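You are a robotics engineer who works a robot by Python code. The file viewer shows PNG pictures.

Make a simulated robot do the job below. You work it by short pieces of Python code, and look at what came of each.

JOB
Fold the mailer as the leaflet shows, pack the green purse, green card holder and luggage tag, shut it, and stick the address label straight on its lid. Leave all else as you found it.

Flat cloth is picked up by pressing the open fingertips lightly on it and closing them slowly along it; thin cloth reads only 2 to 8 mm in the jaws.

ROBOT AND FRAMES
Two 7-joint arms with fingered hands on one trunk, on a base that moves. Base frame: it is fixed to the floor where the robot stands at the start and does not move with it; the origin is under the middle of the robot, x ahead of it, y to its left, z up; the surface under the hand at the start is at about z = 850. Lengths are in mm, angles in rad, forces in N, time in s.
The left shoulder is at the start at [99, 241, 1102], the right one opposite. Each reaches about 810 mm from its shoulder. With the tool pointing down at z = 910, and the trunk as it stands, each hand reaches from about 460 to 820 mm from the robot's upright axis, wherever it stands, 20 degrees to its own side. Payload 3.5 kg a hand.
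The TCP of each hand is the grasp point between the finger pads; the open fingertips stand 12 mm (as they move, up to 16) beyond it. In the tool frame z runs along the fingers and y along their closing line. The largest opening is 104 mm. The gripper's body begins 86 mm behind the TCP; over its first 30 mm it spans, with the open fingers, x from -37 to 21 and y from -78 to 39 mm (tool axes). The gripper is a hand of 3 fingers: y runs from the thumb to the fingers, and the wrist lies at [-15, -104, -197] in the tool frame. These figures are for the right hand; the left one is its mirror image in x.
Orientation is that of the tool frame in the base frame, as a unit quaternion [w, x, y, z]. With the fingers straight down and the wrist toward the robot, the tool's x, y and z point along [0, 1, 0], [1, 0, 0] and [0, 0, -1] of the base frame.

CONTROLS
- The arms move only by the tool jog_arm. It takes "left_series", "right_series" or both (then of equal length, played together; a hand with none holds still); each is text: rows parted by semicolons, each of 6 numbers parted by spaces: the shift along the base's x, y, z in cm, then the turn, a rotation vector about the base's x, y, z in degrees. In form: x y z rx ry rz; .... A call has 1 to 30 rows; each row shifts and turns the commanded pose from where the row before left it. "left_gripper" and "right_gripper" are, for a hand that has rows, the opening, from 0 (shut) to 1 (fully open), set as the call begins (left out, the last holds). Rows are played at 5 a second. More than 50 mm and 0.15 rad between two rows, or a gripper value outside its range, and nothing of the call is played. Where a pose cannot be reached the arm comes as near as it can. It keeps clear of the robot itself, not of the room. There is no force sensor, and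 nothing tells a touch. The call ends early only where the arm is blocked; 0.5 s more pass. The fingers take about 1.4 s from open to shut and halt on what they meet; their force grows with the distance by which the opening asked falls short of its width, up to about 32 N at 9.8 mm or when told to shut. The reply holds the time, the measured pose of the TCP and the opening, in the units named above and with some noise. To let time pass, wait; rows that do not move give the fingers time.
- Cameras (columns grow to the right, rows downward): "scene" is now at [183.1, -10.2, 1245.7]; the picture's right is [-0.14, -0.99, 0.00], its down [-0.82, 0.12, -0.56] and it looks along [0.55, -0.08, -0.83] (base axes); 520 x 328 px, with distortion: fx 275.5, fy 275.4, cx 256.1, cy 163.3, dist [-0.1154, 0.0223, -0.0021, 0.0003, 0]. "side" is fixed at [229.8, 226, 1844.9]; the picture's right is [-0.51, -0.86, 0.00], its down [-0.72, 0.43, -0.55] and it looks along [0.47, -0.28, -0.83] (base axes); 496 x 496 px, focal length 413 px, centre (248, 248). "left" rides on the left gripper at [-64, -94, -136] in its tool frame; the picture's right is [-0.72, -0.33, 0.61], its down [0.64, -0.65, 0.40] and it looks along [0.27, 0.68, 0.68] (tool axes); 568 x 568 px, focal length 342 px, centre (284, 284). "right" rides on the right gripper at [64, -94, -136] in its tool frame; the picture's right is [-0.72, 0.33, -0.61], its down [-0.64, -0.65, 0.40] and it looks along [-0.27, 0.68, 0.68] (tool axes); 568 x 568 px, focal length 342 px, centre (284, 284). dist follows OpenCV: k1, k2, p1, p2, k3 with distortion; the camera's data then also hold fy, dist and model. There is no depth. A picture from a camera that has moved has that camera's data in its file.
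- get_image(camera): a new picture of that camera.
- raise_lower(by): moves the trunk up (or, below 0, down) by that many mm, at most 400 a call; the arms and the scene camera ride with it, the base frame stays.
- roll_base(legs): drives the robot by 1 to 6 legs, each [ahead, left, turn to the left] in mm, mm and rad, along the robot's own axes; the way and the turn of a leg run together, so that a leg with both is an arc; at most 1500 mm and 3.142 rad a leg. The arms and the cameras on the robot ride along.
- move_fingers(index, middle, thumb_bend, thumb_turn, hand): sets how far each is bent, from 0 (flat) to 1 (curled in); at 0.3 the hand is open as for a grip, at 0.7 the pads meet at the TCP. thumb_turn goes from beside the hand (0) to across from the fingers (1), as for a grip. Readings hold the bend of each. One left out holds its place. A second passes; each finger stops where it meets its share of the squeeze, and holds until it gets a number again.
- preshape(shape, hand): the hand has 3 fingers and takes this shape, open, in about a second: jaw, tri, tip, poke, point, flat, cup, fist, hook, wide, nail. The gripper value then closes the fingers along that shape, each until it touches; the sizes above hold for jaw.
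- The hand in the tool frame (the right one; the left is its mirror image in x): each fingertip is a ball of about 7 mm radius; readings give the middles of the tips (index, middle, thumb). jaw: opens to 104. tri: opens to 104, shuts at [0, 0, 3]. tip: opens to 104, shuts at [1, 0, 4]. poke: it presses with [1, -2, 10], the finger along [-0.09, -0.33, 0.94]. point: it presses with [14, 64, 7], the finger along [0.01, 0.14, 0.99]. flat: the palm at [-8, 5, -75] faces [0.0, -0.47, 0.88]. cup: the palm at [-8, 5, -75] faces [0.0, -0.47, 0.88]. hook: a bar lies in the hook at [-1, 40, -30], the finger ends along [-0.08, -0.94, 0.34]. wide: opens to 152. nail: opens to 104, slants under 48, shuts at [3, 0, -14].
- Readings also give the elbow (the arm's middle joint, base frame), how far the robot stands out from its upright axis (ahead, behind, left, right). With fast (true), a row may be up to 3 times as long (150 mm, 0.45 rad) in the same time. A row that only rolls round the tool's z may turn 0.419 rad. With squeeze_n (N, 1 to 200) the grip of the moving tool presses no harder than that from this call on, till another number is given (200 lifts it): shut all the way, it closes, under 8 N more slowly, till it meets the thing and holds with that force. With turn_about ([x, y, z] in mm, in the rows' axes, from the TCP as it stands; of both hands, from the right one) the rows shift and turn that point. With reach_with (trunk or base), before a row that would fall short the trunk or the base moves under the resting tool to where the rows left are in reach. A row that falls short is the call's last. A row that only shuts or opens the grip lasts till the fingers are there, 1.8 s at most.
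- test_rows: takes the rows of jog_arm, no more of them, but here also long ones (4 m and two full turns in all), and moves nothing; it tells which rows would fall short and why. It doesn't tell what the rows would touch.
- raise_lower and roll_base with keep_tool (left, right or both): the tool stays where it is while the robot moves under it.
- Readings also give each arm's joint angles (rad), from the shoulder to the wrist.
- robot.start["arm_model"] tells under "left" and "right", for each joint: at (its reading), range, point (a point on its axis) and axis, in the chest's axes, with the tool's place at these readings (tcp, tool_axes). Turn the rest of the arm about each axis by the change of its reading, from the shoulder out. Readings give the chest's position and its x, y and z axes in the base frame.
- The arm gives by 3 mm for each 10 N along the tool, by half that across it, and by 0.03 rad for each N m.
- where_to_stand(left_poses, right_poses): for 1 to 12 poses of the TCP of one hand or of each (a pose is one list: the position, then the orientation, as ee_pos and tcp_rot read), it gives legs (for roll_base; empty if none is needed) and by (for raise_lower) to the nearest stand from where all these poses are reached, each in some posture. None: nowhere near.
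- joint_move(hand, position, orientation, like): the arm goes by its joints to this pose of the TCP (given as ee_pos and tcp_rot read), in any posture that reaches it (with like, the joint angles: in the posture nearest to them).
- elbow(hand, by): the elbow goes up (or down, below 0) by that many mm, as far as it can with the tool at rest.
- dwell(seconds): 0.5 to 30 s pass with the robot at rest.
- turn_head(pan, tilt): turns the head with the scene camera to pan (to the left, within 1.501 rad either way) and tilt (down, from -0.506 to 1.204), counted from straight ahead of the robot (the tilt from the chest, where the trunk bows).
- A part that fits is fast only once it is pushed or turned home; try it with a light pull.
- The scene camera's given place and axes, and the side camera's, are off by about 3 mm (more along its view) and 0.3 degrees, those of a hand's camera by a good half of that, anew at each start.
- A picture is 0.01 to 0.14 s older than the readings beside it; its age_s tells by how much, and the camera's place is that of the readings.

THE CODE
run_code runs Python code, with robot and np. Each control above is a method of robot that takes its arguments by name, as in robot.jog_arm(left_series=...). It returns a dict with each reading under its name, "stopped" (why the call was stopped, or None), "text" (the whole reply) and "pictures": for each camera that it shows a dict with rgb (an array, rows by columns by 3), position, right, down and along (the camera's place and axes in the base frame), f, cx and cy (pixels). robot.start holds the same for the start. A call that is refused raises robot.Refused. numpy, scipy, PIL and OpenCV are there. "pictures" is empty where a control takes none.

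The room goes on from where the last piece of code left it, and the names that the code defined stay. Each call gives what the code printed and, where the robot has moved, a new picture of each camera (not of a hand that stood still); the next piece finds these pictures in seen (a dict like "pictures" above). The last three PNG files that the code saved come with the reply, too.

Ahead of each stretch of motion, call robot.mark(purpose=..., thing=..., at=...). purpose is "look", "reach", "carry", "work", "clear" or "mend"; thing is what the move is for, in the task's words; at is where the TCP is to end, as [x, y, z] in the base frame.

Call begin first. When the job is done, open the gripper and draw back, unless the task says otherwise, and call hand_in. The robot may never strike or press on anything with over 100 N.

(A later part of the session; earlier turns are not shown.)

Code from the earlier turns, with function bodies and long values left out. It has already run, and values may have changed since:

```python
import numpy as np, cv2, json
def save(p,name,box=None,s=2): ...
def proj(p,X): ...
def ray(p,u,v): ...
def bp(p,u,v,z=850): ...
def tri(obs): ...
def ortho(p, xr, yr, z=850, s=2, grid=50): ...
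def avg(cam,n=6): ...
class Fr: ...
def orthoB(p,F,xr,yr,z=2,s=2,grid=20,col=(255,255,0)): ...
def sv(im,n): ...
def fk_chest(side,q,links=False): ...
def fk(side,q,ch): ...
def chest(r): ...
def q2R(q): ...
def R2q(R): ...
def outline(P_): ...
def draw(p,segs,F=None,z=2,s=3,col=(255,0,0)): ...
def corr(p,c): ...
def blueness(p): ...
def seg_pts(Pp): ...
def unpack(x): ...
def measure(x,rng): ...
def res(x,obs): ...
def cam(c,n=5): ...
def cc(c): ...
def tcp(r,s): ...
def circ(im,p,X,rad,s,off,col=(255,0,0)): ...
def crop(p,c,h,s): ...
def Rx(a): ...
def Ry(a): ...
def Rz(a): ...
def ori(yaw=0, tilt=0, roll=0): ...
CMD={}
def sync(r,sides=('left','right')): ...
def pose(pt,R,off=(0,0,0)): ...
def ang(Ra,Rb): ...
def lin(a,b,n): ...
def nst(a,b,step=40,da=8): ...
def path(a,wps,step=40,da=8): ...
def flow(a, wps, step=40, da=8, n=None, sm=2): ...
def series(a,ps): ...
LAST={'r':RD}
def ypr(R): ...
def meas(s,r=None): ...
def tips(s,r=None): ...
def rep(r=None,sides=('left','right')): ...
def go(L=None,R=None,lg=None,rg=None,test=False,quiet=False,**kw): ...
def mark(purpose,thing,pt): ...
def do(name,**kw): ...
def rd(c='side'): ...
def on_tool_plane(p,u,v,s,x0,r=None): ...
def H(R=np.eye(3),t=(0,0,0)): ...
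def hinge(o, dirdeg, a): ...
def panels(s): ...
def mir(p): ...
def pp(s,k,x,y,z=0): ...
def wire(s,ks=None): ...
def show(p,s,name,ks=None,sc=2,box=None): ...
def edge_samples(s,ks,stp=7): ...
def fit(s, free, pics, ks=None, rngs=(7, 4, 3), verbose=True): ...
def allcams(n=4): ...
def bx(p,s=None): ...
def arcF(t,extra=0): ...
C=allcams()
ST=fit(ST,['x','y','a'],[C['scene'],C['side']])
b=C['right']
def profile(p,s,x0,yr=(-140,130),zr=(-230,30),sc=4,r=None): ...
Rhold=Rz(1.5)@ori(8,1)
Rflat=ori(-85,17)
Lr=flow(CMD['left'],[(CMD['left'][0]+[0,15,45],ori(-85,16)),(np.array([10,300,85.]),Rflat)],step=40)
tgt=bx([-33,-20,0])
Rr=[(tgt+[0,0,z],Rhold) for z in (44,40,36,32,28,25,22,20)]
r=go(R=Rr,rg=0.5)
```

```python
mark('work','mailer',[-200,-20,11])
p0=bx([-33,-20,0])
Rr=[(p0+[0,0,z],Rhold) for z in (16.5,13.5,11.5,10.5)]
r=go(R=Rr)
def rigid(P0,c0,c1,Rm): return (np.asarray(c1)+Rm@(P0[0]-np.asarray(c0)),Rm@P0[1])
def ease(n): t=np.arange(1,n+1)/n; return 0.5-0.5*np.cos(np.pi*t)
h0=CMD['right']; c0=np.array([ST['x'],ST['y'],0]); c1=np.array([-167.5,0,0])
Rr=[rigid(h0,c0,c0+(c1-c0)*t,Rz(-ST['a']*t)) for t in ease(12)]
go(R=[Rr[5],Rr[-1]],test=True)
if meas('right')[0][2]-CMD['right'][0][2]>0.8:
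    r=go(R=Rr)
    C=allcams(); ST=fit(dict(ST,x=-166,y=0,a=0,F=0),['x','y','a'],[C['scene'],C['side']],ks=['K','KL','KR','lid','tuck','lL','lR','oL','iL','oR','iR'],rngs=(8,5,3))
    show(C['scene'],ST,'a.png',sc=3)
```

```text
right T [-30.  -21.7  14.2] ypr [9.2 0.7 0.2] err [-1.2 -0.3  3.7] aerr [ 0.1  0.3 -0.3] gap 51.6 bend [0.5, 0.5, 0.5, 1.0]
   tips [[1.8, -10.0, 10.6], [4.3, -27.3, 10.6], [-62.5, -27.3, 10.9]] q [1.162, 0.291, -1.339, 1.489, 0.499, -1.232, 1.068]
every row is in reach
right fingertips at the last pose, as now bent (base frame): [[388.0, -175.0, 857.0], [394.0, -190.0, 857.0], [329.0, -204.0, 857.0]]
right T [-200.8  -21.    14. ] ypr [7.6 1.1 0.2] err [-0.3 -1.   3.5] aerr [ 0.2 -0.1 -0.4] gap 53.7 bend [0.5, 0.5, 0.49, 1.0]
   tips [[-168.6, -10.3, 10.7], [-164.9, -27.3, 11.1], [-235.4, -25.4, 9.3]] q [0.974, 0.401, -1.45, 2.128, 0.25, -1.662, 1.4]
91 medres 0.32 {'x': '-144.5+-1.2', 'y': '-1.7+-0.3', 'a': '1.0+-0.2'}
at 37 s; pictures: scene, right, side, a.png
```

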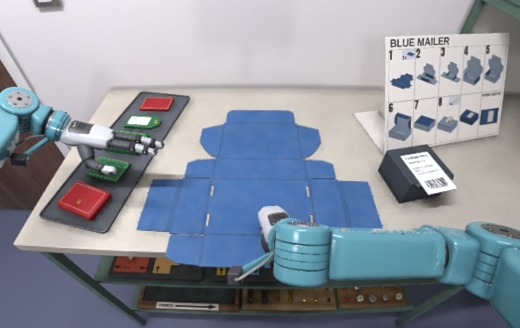

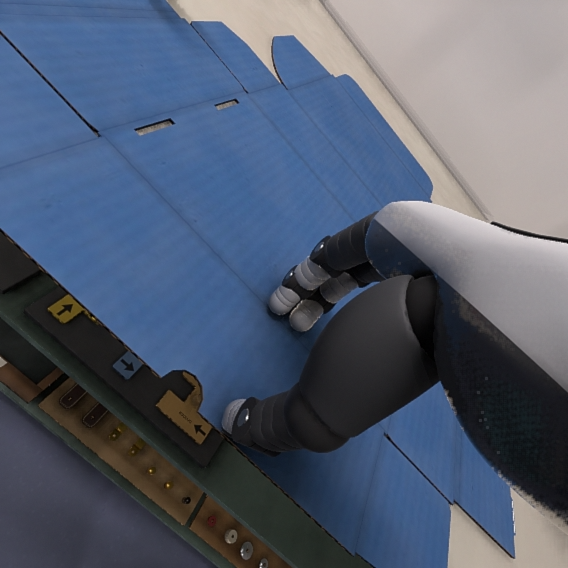

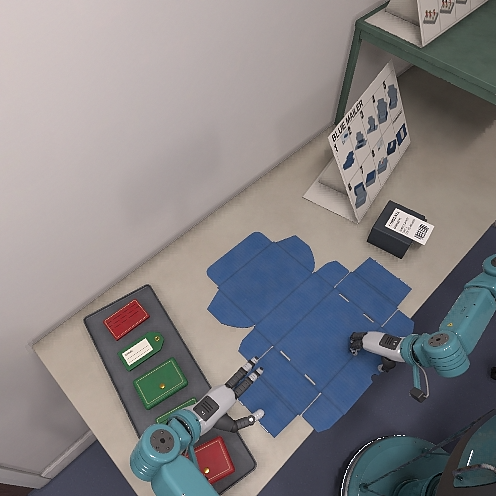

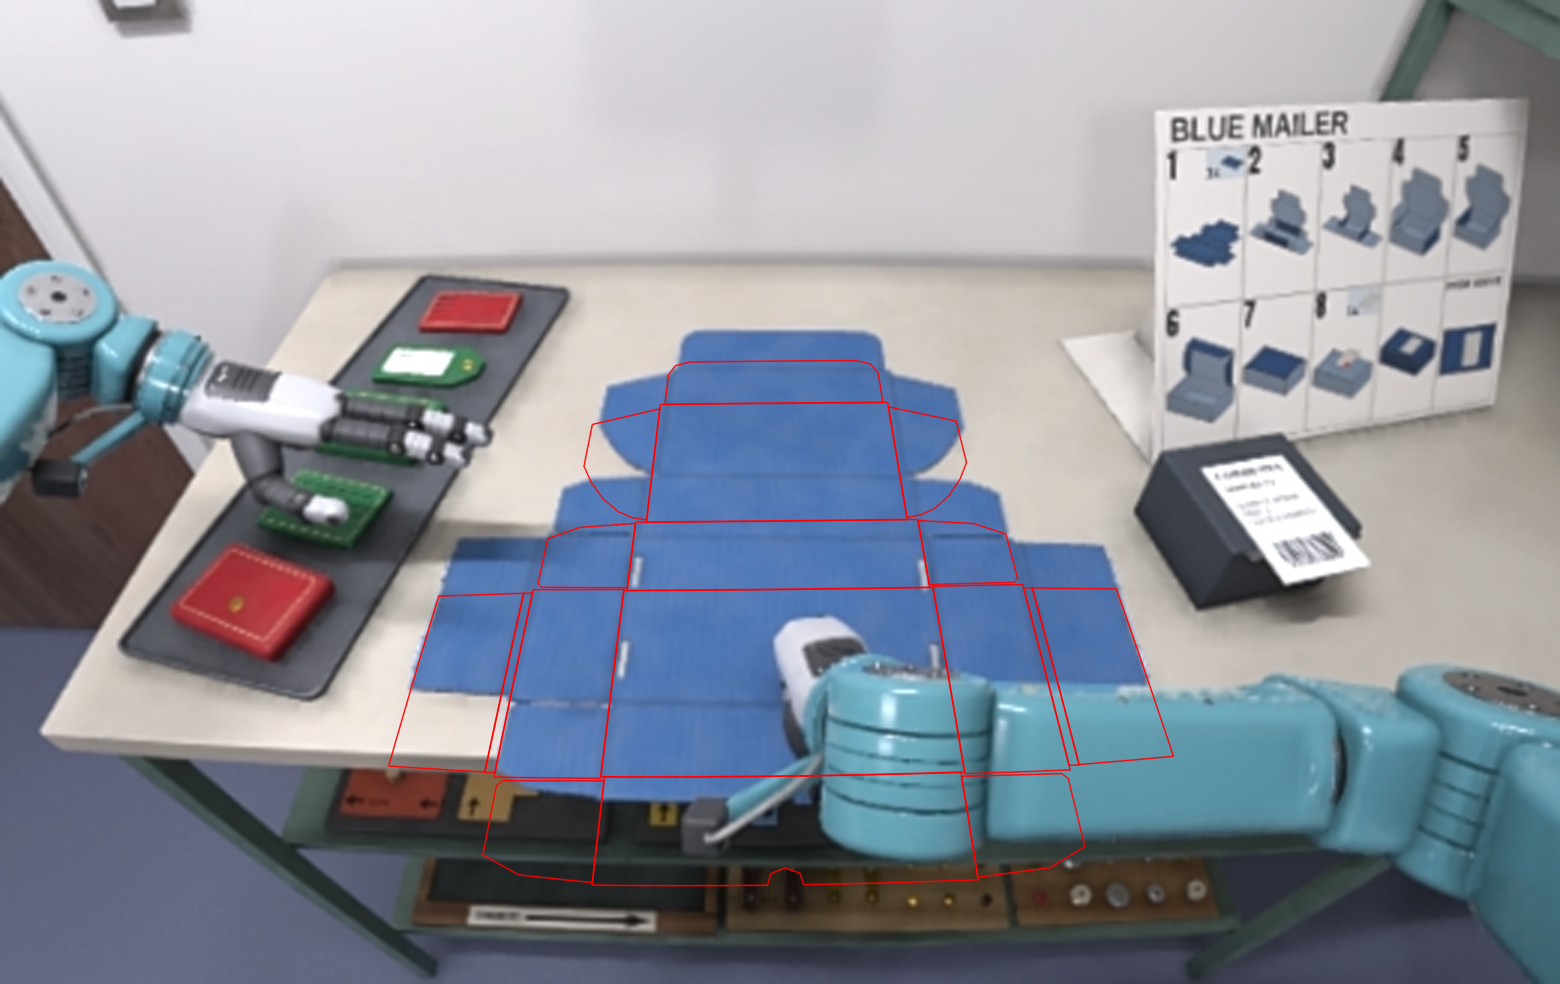

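```python
ST=fit(dict(ST,x=-84,y=0,a=0,F=0),['x','y','a'],[C['scene'],C['side']],ks=['K','KL','KR','lid','tuck','lL','lR','oL','iL','oR','iR'],rngs=(8,5,3))
show(C['scene'],ST,'a.png',sc=3); show(C['right'],ST,'b.png',sc=2)
l=cam('left'); save(l,'c.png',None,2)
```

```text
382 medres 0.12 {'x': '-92.6+-0.2', 'y': '-1.2+-0.2', 'a': '-0.5+-0.0'}
at 37 s; pictures: a.png, b.png, c.png
```

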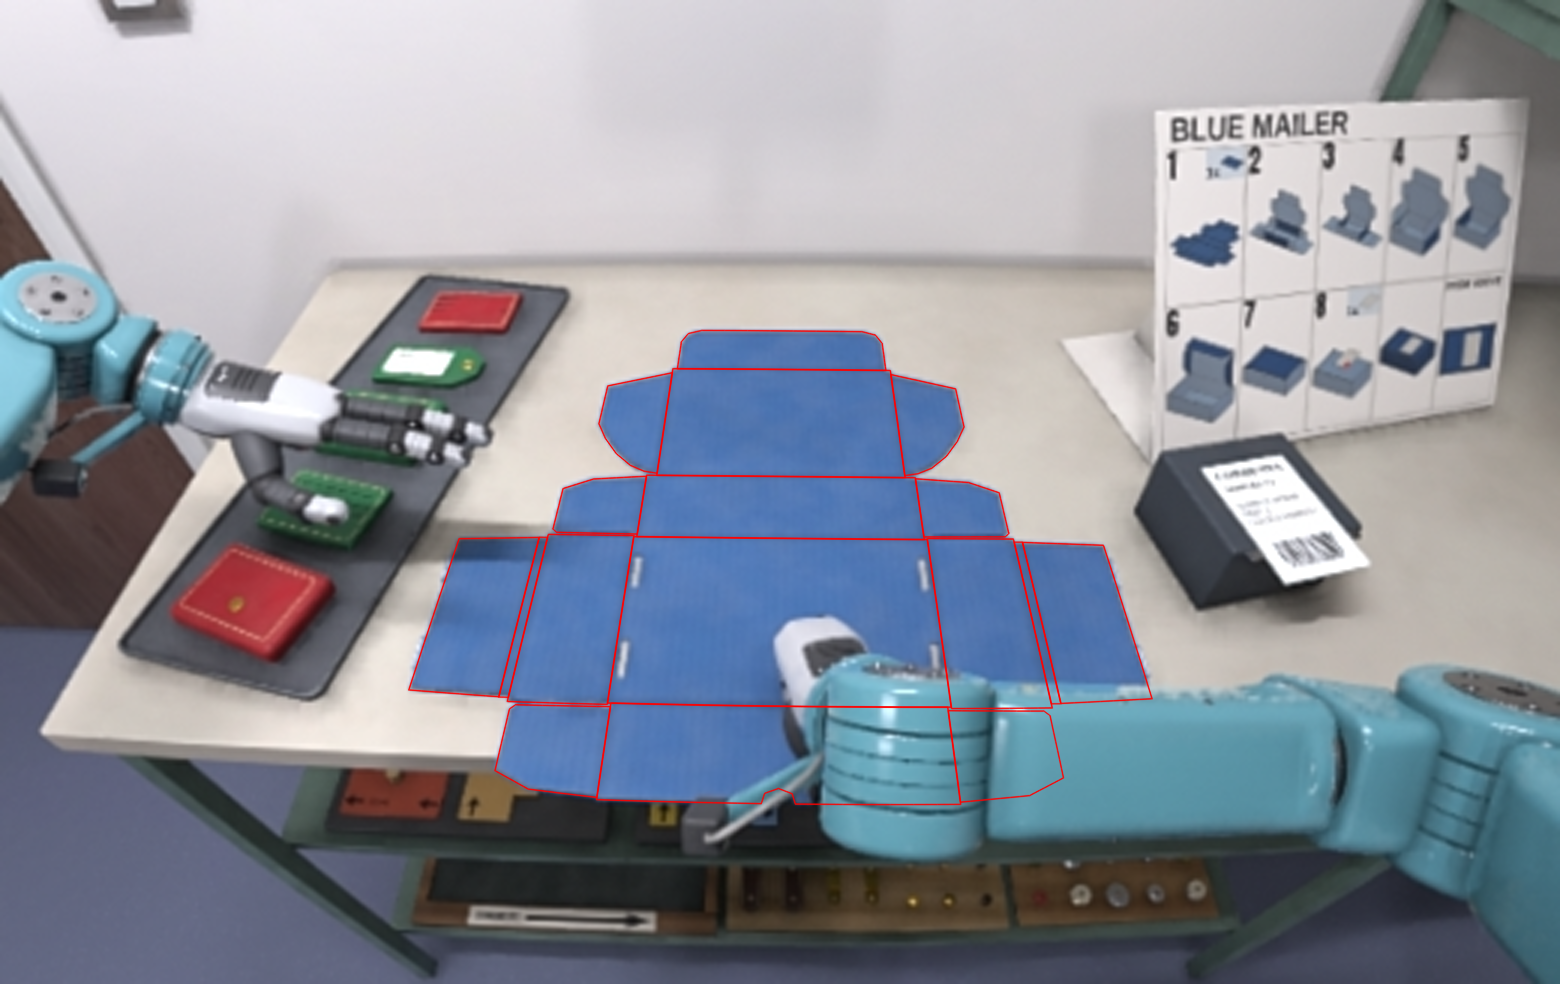

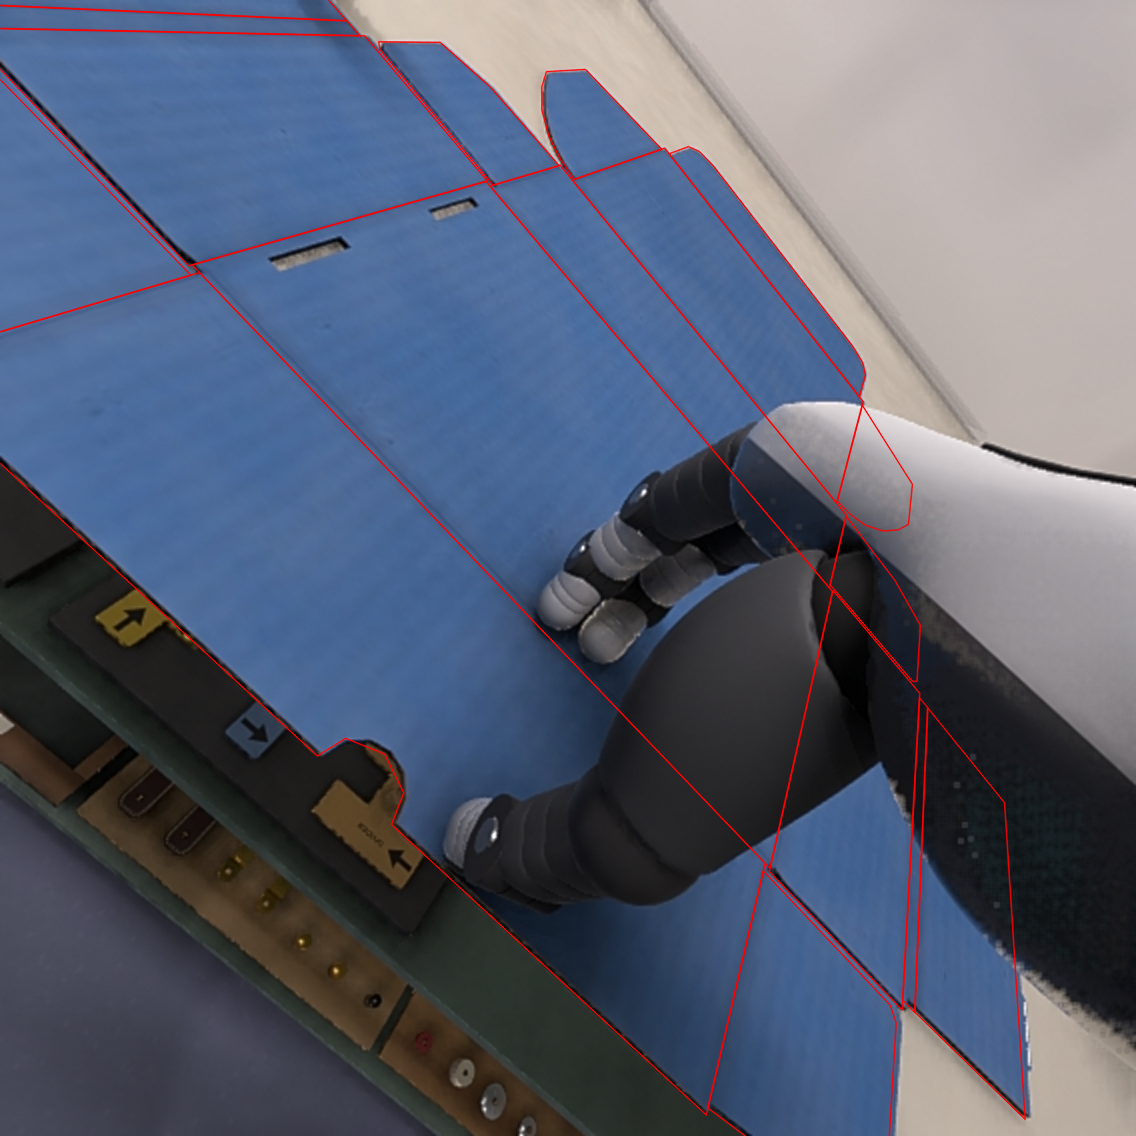

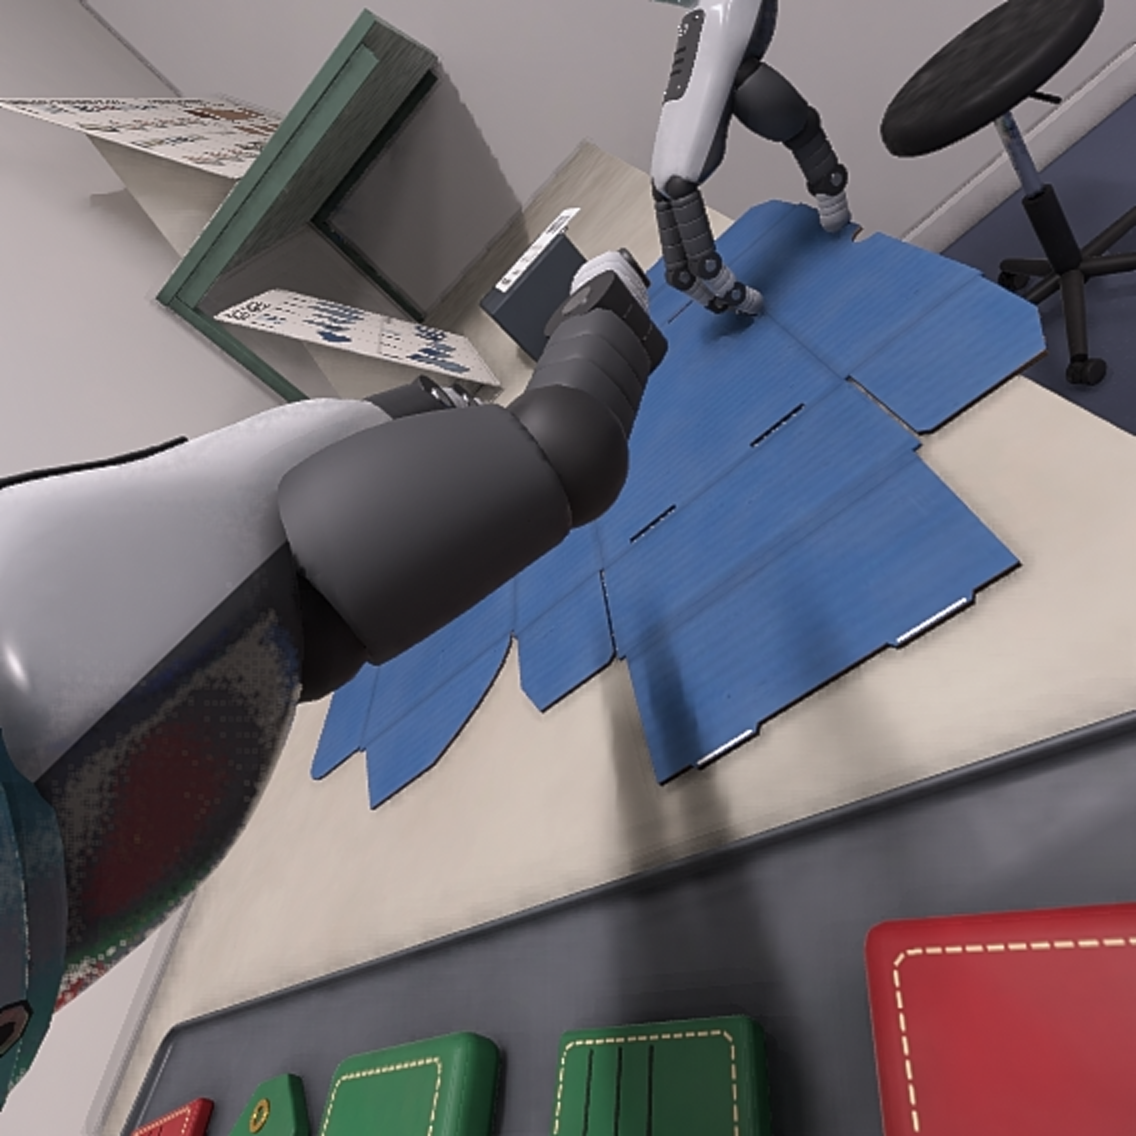

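```python
Rhold=ori(52,1.5)
p0=bx([-32,-22,0])
mark('mend','mailer',p0+[0,0,10])
Rr=flow(CMD['right'],[(CMD['right'][0]+[8,0,18],ori(12,1)),(p0+[-8,0,30],ori(48,1.5)),(p0+[0,0,20],Rhold)],step=15,da=6,sm=1)
Rr+=[(p0+[0,0,z],Rhold) for z in (16,13,11,9.5)]
r=go(R=Rr,rg=1)
print(r['right_fingertips'])
l=cam('left'); save(l,'c.png',(300,0,500,200),5)
```

```text
right T [-124.6  -22.5   12.5] ypr [51.5  1.8 -0.2] err [0.2 0.4 3. ] aerr [ 0.1 -0.3 -0.5] gap 93.7 bend [0.3, 0.3, 0.36, 0.98]
   tips [[-92.6, 27.3, 11.2], [-79.0, 16.2, 10.7], [-162.1, -69.1, 9.9]] q [1.211, 0.564, -1.499, 1.817, 0.843, -0.867, 0.473]
[[5.9, 58.9, 3.1], [-11.6, 58.6, 3.7], [0.3, -59.9, 0.7]]
at 43 s; pictures: scene, right, side, c.png
```

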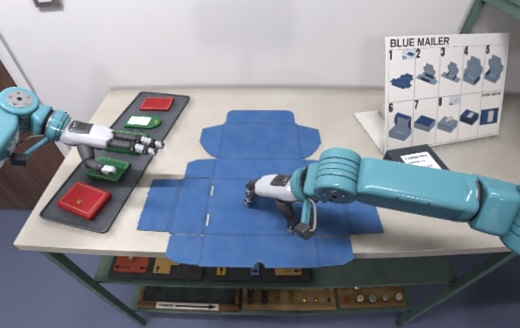

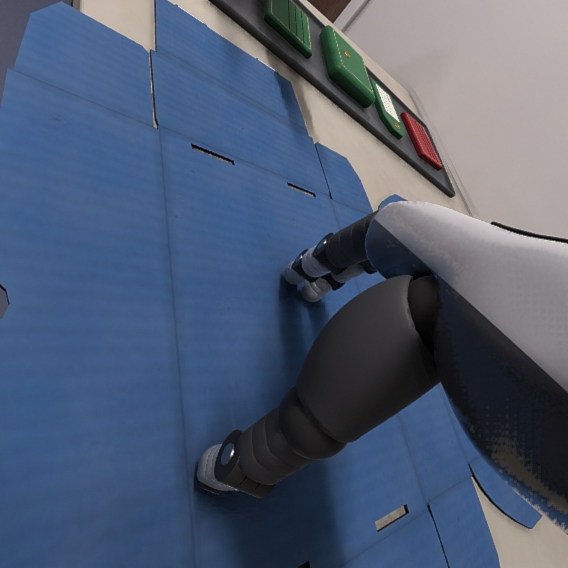

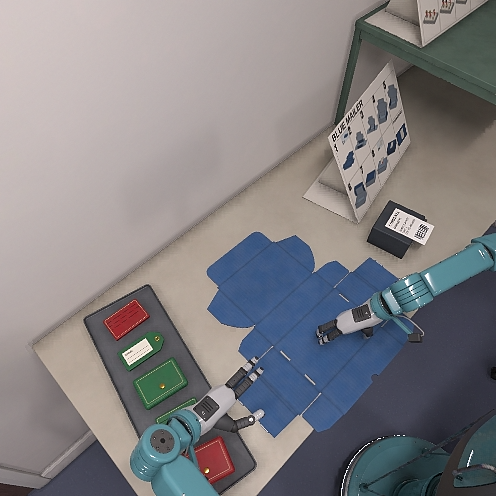

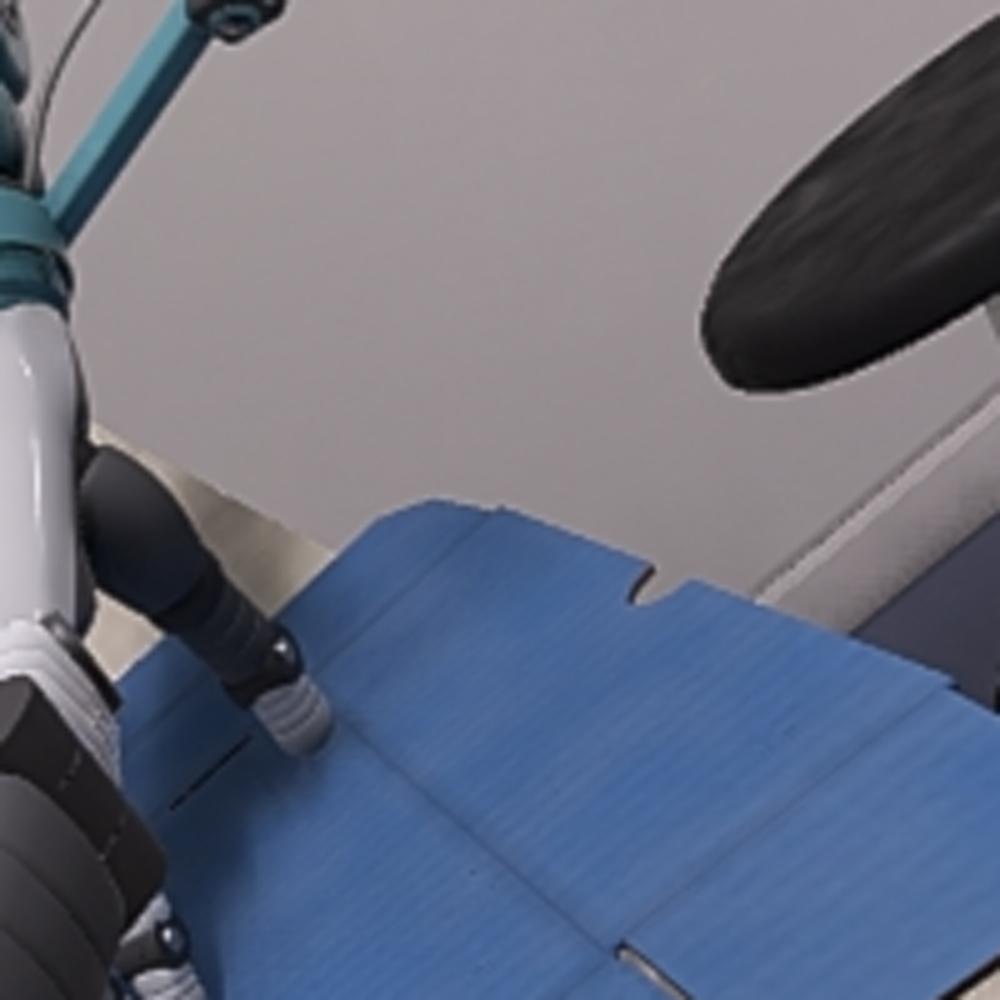

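```python
h0=CMD['right']; c0=np.array([ST['x'],ST['y'],0]); c1=np.array([-167.0,0,0])
mark('work','mailer',h0[0]+c1-c0)
Rr=[rigid(h0,c0,c0+(c1-c0)*t,Rz(-ST['a']*t)) for t in ease(10)]
r=go(R=Rr)
C=allcams(); ST=fit(dict(ST,x=-166,y=0,a=0,F=0),['x','y','a'],[C['scene'],C['side']],ks=['K','KL','KR','lid','tuck','lL','lR','oL','iL','oR','iR'],rngs=(8,5,3))
show(C['scene'],ST,'a.png',sc=3); show(C['right'],ST,'b.png',sc=2)
```

```text
right T [-199.8  -21.1   12.8] ypr [52.2  1.6 -0.3] err [-0.8  0.9  3.3] aerr [-0.1 -0.2 -0.3] gap 90.4 bend [0.3, 0.3, 0.38, 0.97]
   tips [[-168.3, 29.2, 11.3], [-154.8, 18.3, 10.1], [-234.5, -63.9, 10.4]] q [1.131, 0.63, -1.517, 2.094, 0.642, -0.997, 0.667]
84 medres 0.53 {'x': '-153.4+-1.6', 'y': '-1.8+-0.4', 'a': '0.2+-0.2'}
at 56 s; pictures: scene, right, side, a.png, b.png
```

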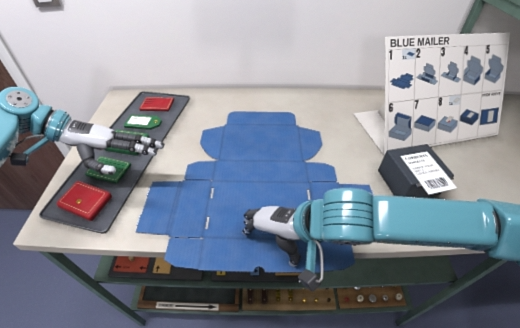

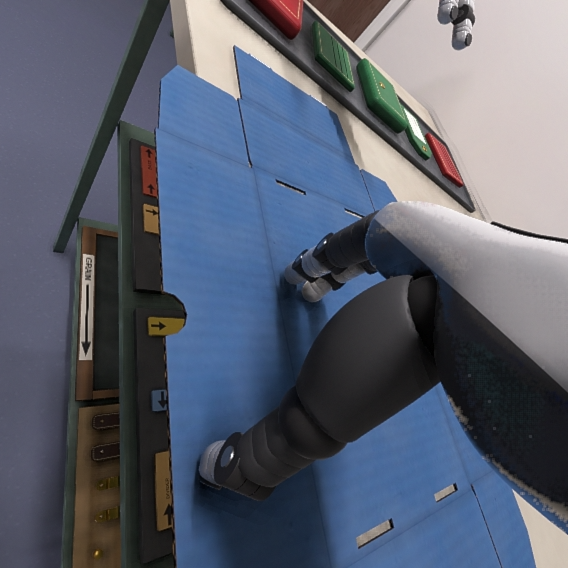

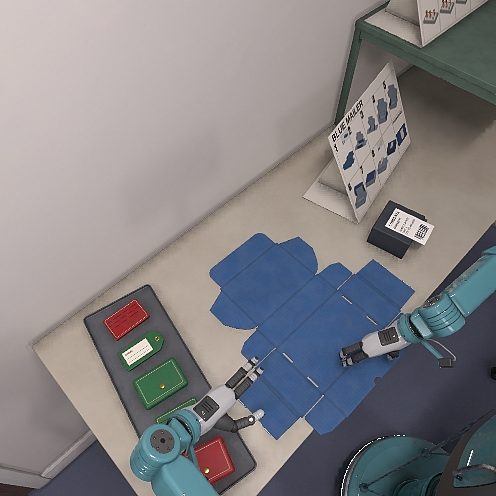

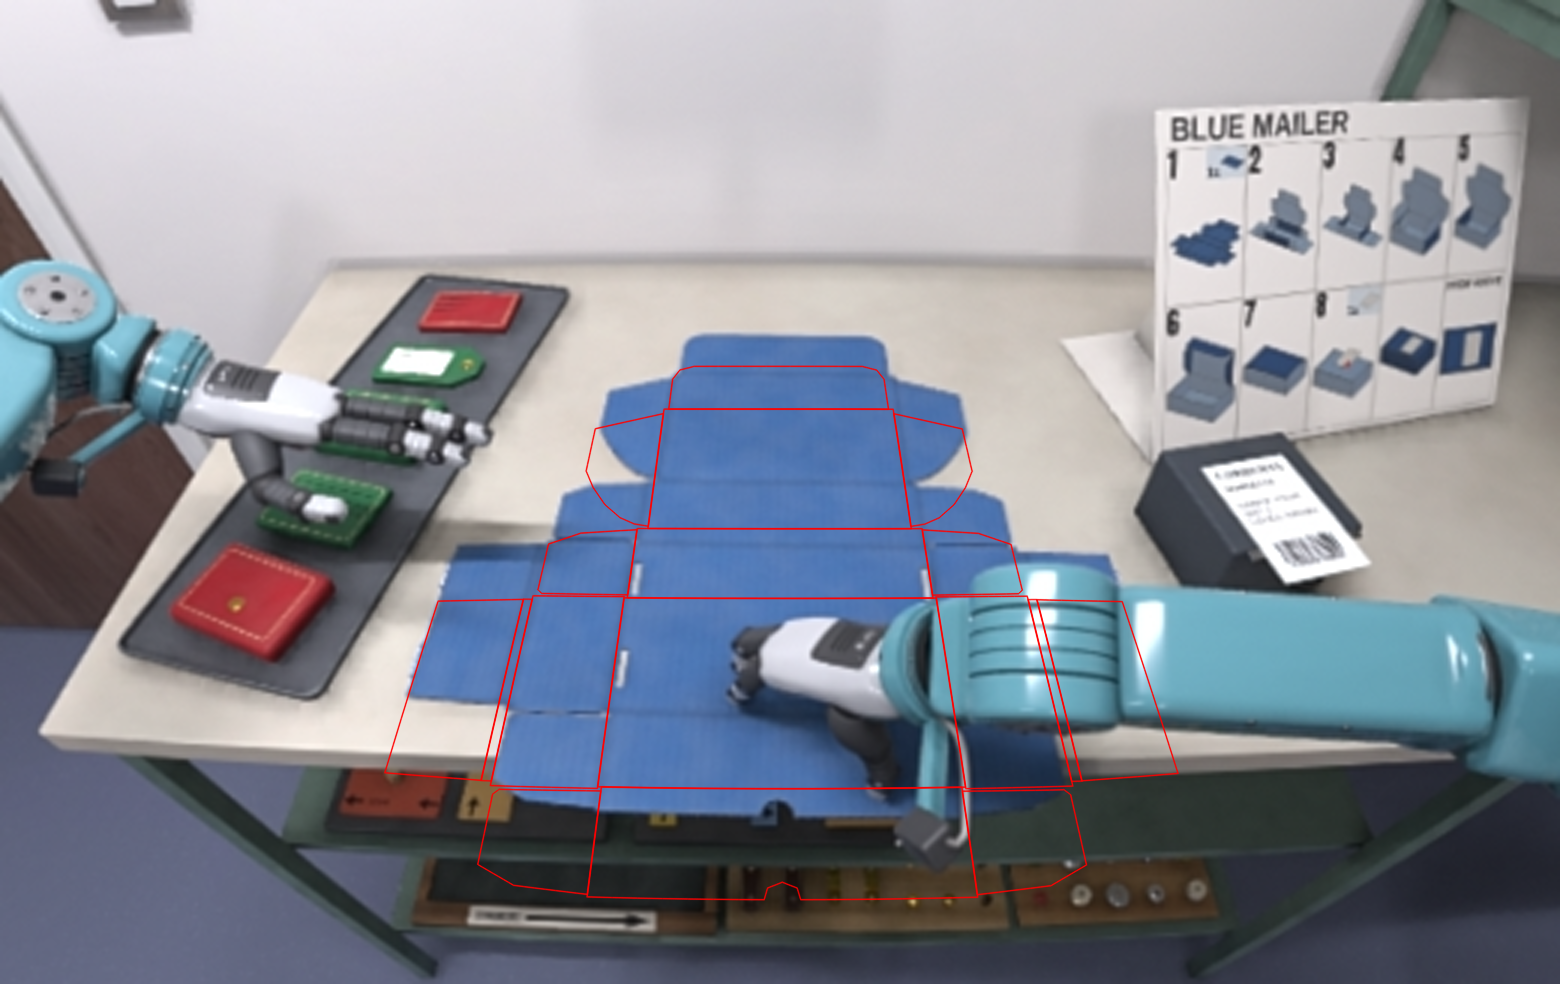

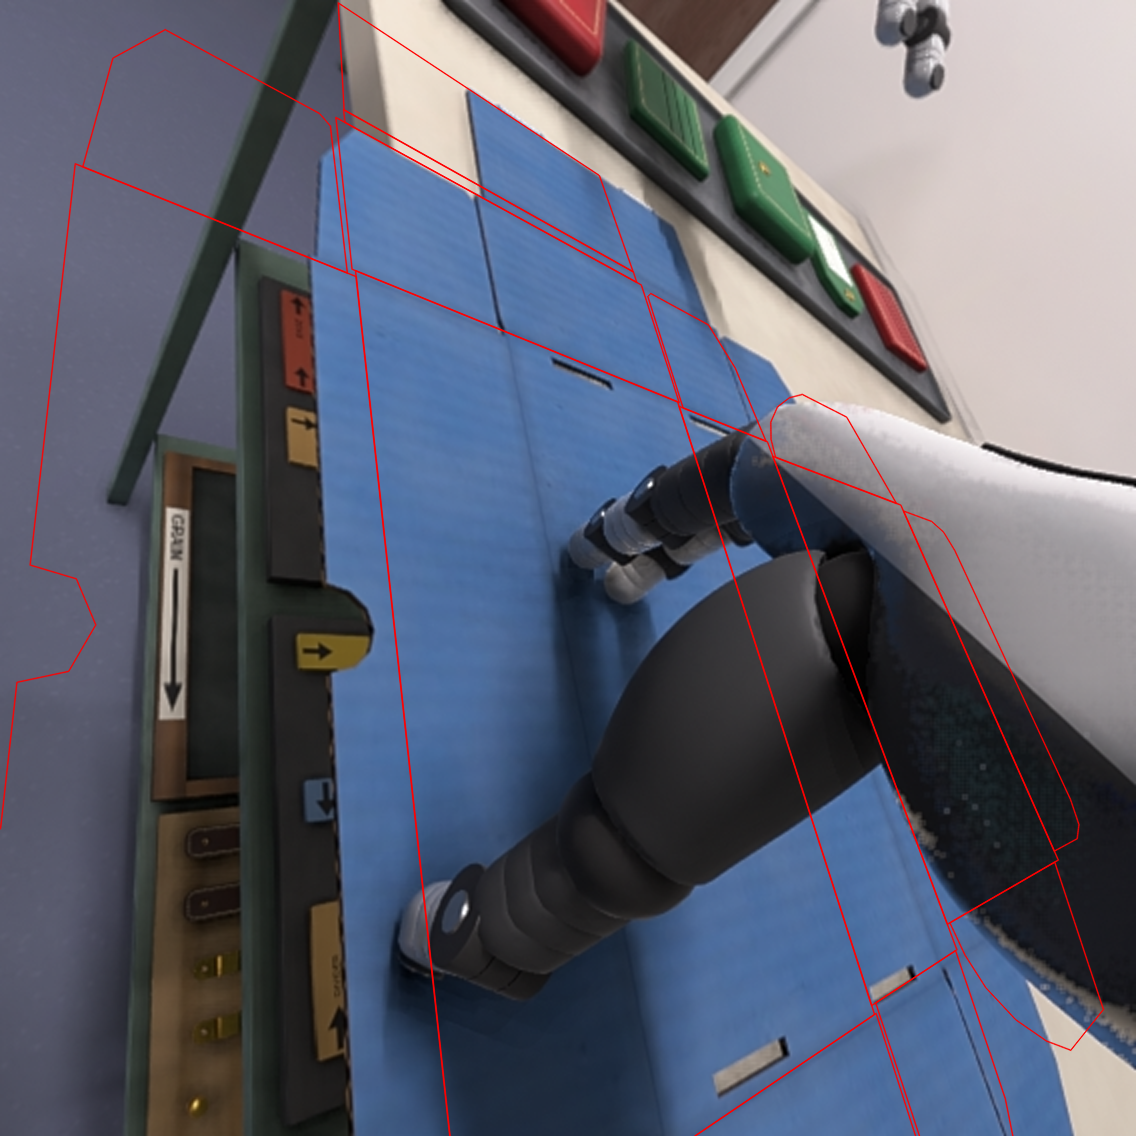

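```python
ST=fit(dict(ST,x=-102,y=-2,a=-0.6,F=0),['x','y','a'],[C['scene'],C['side']],ks=['K','KL','KR','lid','tuck','lL','lR','oL','iL','oR','iR'],rngs=(6,4,3))
MID=np.array([11.4,106.8,-18.6]); RF=np.array([-2.7,58.8,3.5])
RlH=ori(-80,-12); RrH=ori(6,-10)
eL=bx([73,235,0]); eR=bx([73,-235,0]); print(eL,eR)
Lq=pose(eL+[16,0,7],RlH,MID); Rq=pose(eR+[16,0,8],RrH,RF)
go(L=[Lq,(Lq[0]+[-76,0,0],RlH)],R=[(Rq[0]+[0,0,30],RrH),Rq],test=True)
print(Lq[0],Rq[0],Lq[0]+RlH@np.array([-64,37,-52]),Lq[0]+RlH@np.array([-12.7,95.7,-25]))
```

```text
372 medres 0.12 {'x': '-101.3+-0.2', 'y': '-1.7+-0.2', 'a': '-0.9+-0.0'}
[-24.5 232.1   0. ] [ -32.1 -237.9    0. ]
every row is in reach
left fingertips at the last pose, as now bent (base frame): [[386.0, 80.0, 865.0], [410.0, 82.0, 857.0], [314.0, 105.0, 910.0]]
right fingertips at the last pose, as now bent (base frame): [[588.0, -352.0, 858.0], [594.0, -368.0, 857.0], [484.0, -394.0, 880.0]]
[-38.5 336.8  11. ] [ -73.3 -241.2   21.7] [-93.4 279.4  54.2] [-33.9 237.3  15.6]
at 59 s; pictures: scene, side
```

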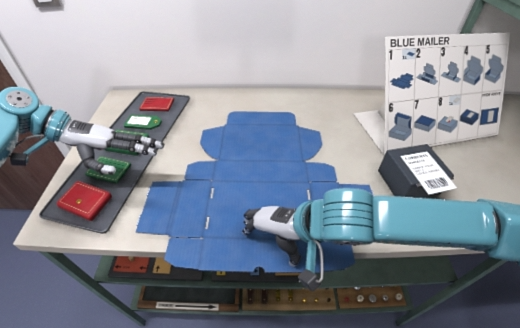

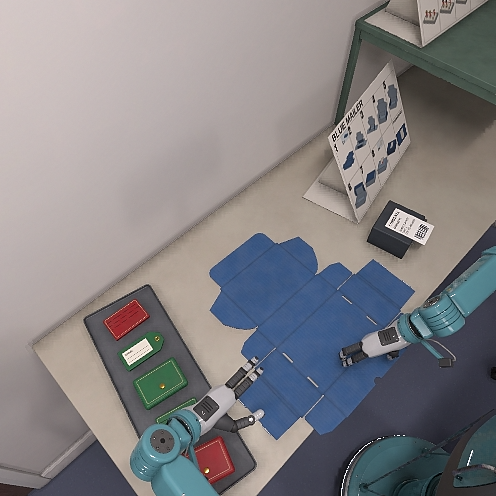

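```python
mark('mend','mailer',Rq[0])
Rr=flow(CMD['right'],[(CMD['right'][0]+[5,-10,28],ori(48,0)),(Rq[0]+[0,15,30],ori(10,-9)),(Rq[0]+[0,0,9],RrH)],step=32,da=6,sm=1)
Lr=flow(CMD['left'],[(Lq[0]+[0,0,30],ori(-81,-8)),(Lq[0]+[0,0,9],RlH)],n=len(Rr),sm=1)
Rr+=[(Rq[0]+[0,0,z],RrH) for z in(4,1.5,0)]; Lr+=[(Lq[0]+[0,0,z],RlH) for z in(4,1.5,0)]
r=go(L=Lr,R=Rr)
print(r['left_fingertips'],r['right_fingertips'])
```

```text
left T [-40.9 336.4  12.4] ypr [-80.1 -12.1  -0.2] err [-2.4 -0.4  1.4] aerr [ 0.1  0.2 -0.1] gap 73.7 bend [0.0, 0.0, 0.83, 0.15]
   tips [[-36.4, 236.9, 16.8], [-11.0, 231.7, 8.1], [-100.0, 278.2, 61.4]] q [1.145, 0.691, -0.958, 0.972, 1.513, -1.396, -1.281]
right T [ -73.8 -242.7   22.3] ypr [  5.6 -10.1  -0. ] err [-0.5 -1.5  0.6] aerr [-0.   0.1 -0.4] gap 102.0 bend [0.3, 0.3, 0.3, 0.97]
   tips [[-17.2, -231.2, 8.9], [-16.1, -248.5, 7.7], [-133.2, -248.7, 31.3]] q [1.208, 0.892, -1.353, 1.758, 0.899, -1.136, 0.848]
[[-12.7, 95.7, -25.0], [11.4, 106.8, -18.6], [-68.4, 35.8, -57.6]] [[5.9, 58.9, 3.1], [-11.4, 58.5, 4.4], [-0.2, -60.4, 1.6]]
at 62 s; pictures: scene, right, left, side
```

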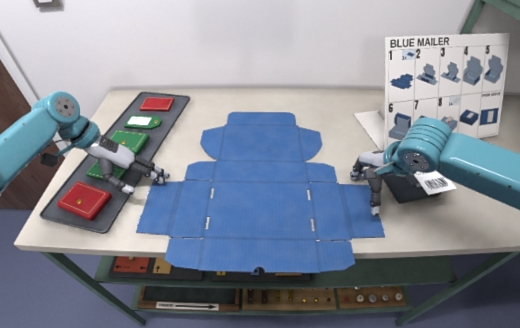

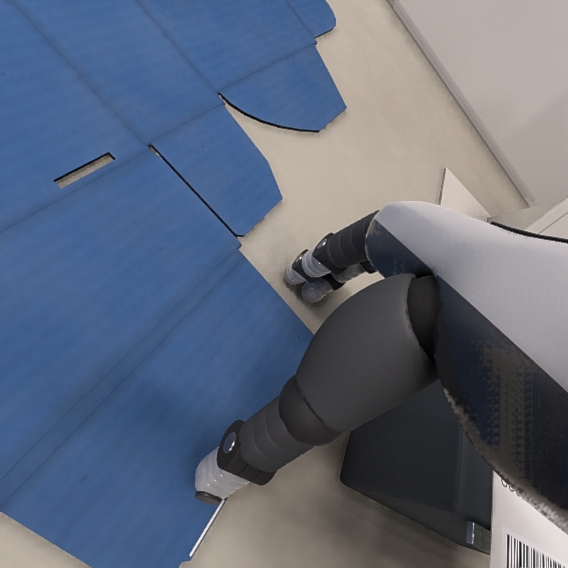

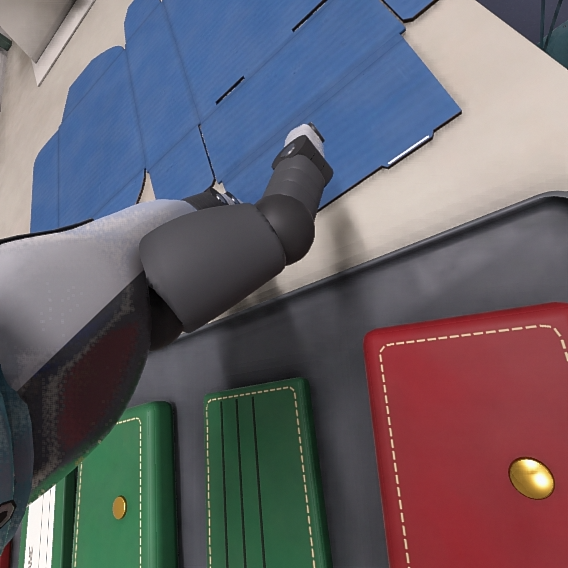

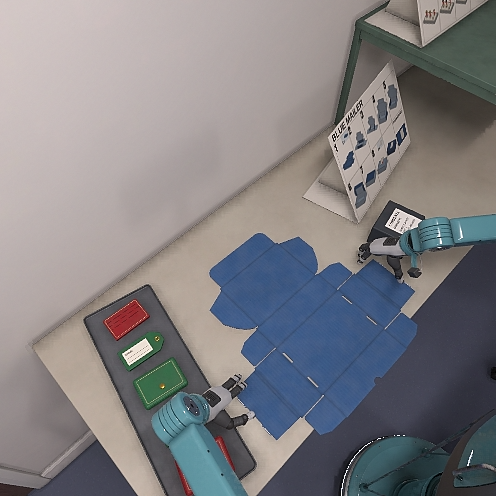

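```python
l0=CMD['left'][0]+[0,0,-0.7]; r0=CMD['right'][0]+[0,0,-0.2]
mark('carry','mailer',r0+[-73.4,0,0])
ts=ease(11)
r=go(L=[(l0+[-78.5*t,1*t,0],RlH) for t in ts],R=[(r0+[-73.4*t,1*t,0],RrH) for t in ts])
sc=cam('scene',3); sd=cam('side',3)
FK=['K','KL','KR','lid','tuck','lL','lR','oL','iL','oR','iR']
ST=fit(dict(ST,x=-166,y=0,a=0,F=0),['x','y','a'],[sc,sd],ks=FK,rngs=(8,5,3))
show(sc,ST,'a.png',sc=3)
```

```text
left T [-119.3  338.2   11.2] ypr [-80.  -12.1  -0. ] err [-2.3  0.4  0.9] aerr [0.1 0.  0. ] gap 73.7 bend [0.0, 0.0, 0.83, 0.15]
   tips [[-114.6, 238.7, 15.6], [-89.0, 234.1, 8.3], [-178.5, 280.0, 60.1]] q [0.956, 0.97, -0.944, 1.471, 1.567, -1.302, -1.075]
right T [-147.6 -240.4   23.6] ypr [ 5.8 -9.7 -0.1] err [-0.8 -0.2  2.1] aerr [-0.1 -0.3 -0.2] gap 101.8 bend [0.3, 0.3, 0.3, 0.97]
   tips [[-90.9, -228.8, 10.6], [-88.0, -245.1, 9.7], [-206.5, -245.2, 32.0]] q [1.124, 1.045, -1.349, 2.077, 0.789, -1.197, 1.021]
317 medres 0.12 {'x': '-161.8+-0.2', 'y': '-3.8+-0.2', 'a': '0.9+-0.1'}
at 65 s; pictures: scene, right, left, side, a.png
```

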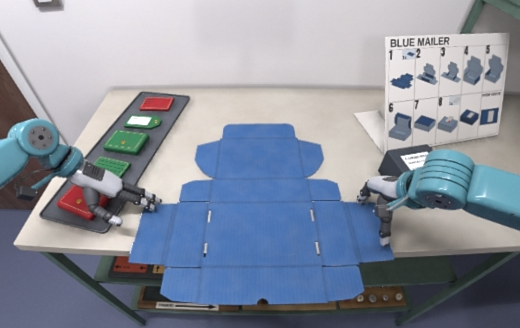

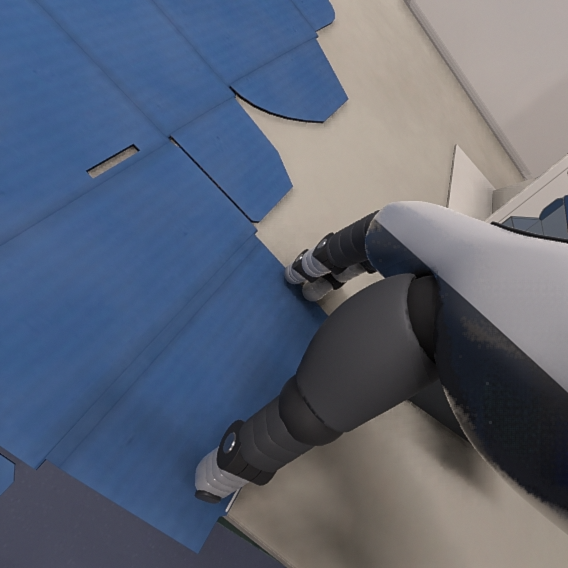

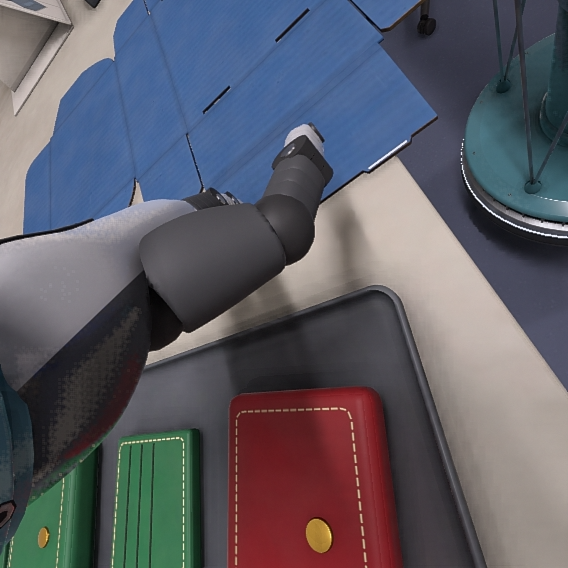

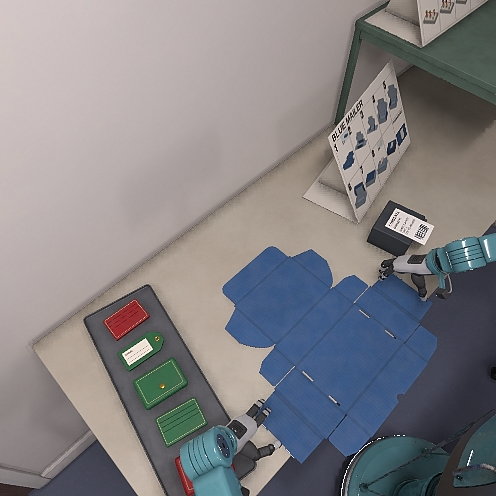

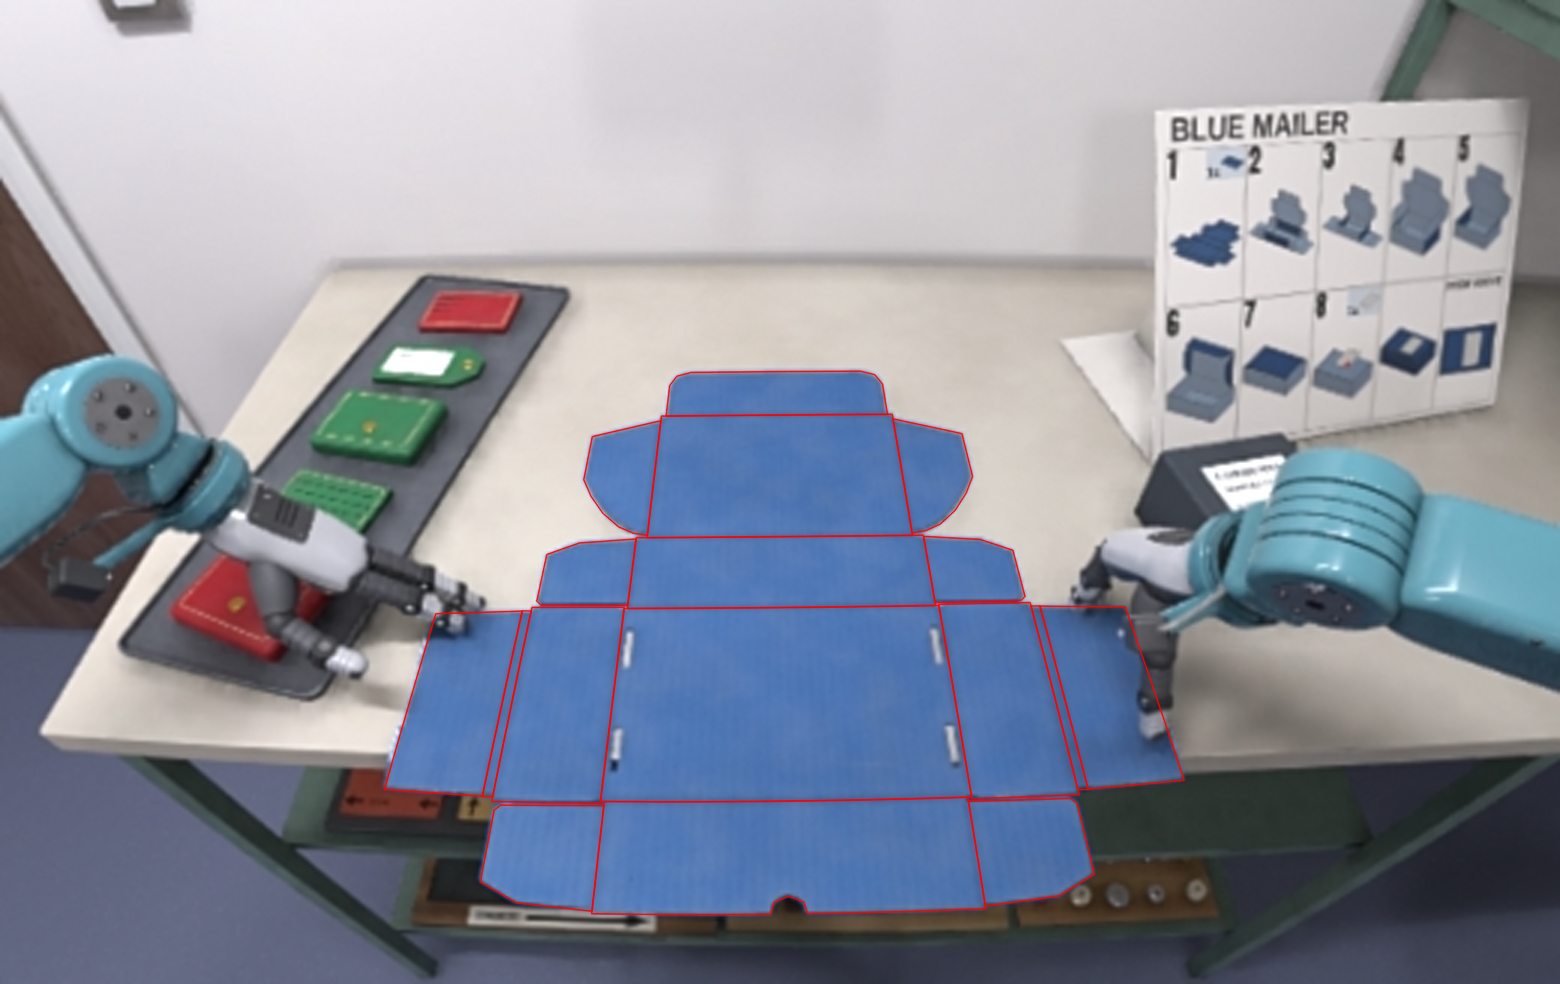

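```python
IDX=np.array([-12.7,95.7,-25.0])
Rhold=ori(52,1.5); p0=bx([-30,-22,0])
RlF=ori(-84,15.5)
Lw=pose(bx([122,215,13.5]),RlF,IDX)
mark('reach','mailer back wall',Lw[0])
Rr=flow(CMD['right'],[(CMD['right'][0]+[0,8,22],ori(8,-8)),(p0+[0,-25,32],ori(48,1)),(p0+[0,0,20],Rhold)],step=30,da=6,sm=1)
Lr=flow(CMD['left'],[(CMD['left'][0]+[6,0,22],ori(-80,-9)),(Lw[0]+[0,0,22],RlF)],n=len(Rr),sm=1)
Rr+=[(p0+[0,0,z],Rhold) for z in (16,13,11,9.5)]
go(L=[Lw,(Lw[0]+[0,-110,0],RlF)],test=True)
r=go(L=Lr,R=Rr)
r=do('move_fingers',hand='left',thumb_bend=0.1,thumb_turn=0.0)
print(r['left_fingertips'],r['left_bend']); rep()
```

```text
every row is in reach
left fingertips at the last pose, as now bent (base frame): [[483.0, -34.0, 863.0], [508.0, -37.0, 861.0], [408.0, 10.0, 879.0]]
left T [-43.3 300.9 -13.9] ypr [-84.   15.5  -0.1] err [-3.9  1.3  0.3] aerr [-0.   0.1 -0. ] gap 73.7 bend [0.0, 0.0, 0.83, 0.15]
   tips [[-46.9, 214.5, 35.8], [-22.3, 205.5, 32.6], [-109.2, 274.8, 51.3]] q [1.087, 0.56, -0.789, 0.525, 1.878, -1.477, -1.791]
right T [-192.4  -28.    12.7] ypr [51.7  1.6  0. ] err [-1.  -1.8  3.2] aerr [ 0.1 -0.1 -0.3] gap 101.7 bend [0.3, 0.3, 0.3, 0.97]
   tips [[-160.5, 21.9, 11.3], [-147.4, 11.8, 11.0], [-229.2, -74.7, 8.9]] q [1.134, 0.642, -1.511, 2.075, 0.661, -0.974, 0.649]
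[[-12.7, 95.7, -25.0], [10.9, 105.9, -18.9], [-107.6, -43.7, -88.4]] [0.0, 0.0, 0.04, 0.04]
left T [-41.7 300.8 -13.3] ypr [-84.   15.5  -0.1] err [-2.2  1.2  0.9] aerr [-0.   0.1 -0. ] gap 165.3 bend [0.0, 0.0, 0.04, 0.04]
   tips [[-45.3, 214.4, 36.4], [-20.7, 205.4, 33.2], [-155.4, 355.0, 60.5]] q [1.093, 0.553, -0.789, 0.508, 1.876, -1.48, -1.799]
right T [-192.5  -28.4   12.9] ypr [51.7  1.8 -0.1] err [-1.1 -2.2  3.4] aerr [ 0.2 -0.2 -0.3] gap 93.0 bend [0.3, 0.3, 0.38, 0.98]
   tips [[-160.6, 21.6, 11.6], [-147.5, 11.4, 11.3], [-229.7, -73.3, 10.2]] q [1.133, 0.644, -1.511, 2.077, 0.656, -0.972, 0.651]
at 71 s; pictures: scene, right, left, side
```

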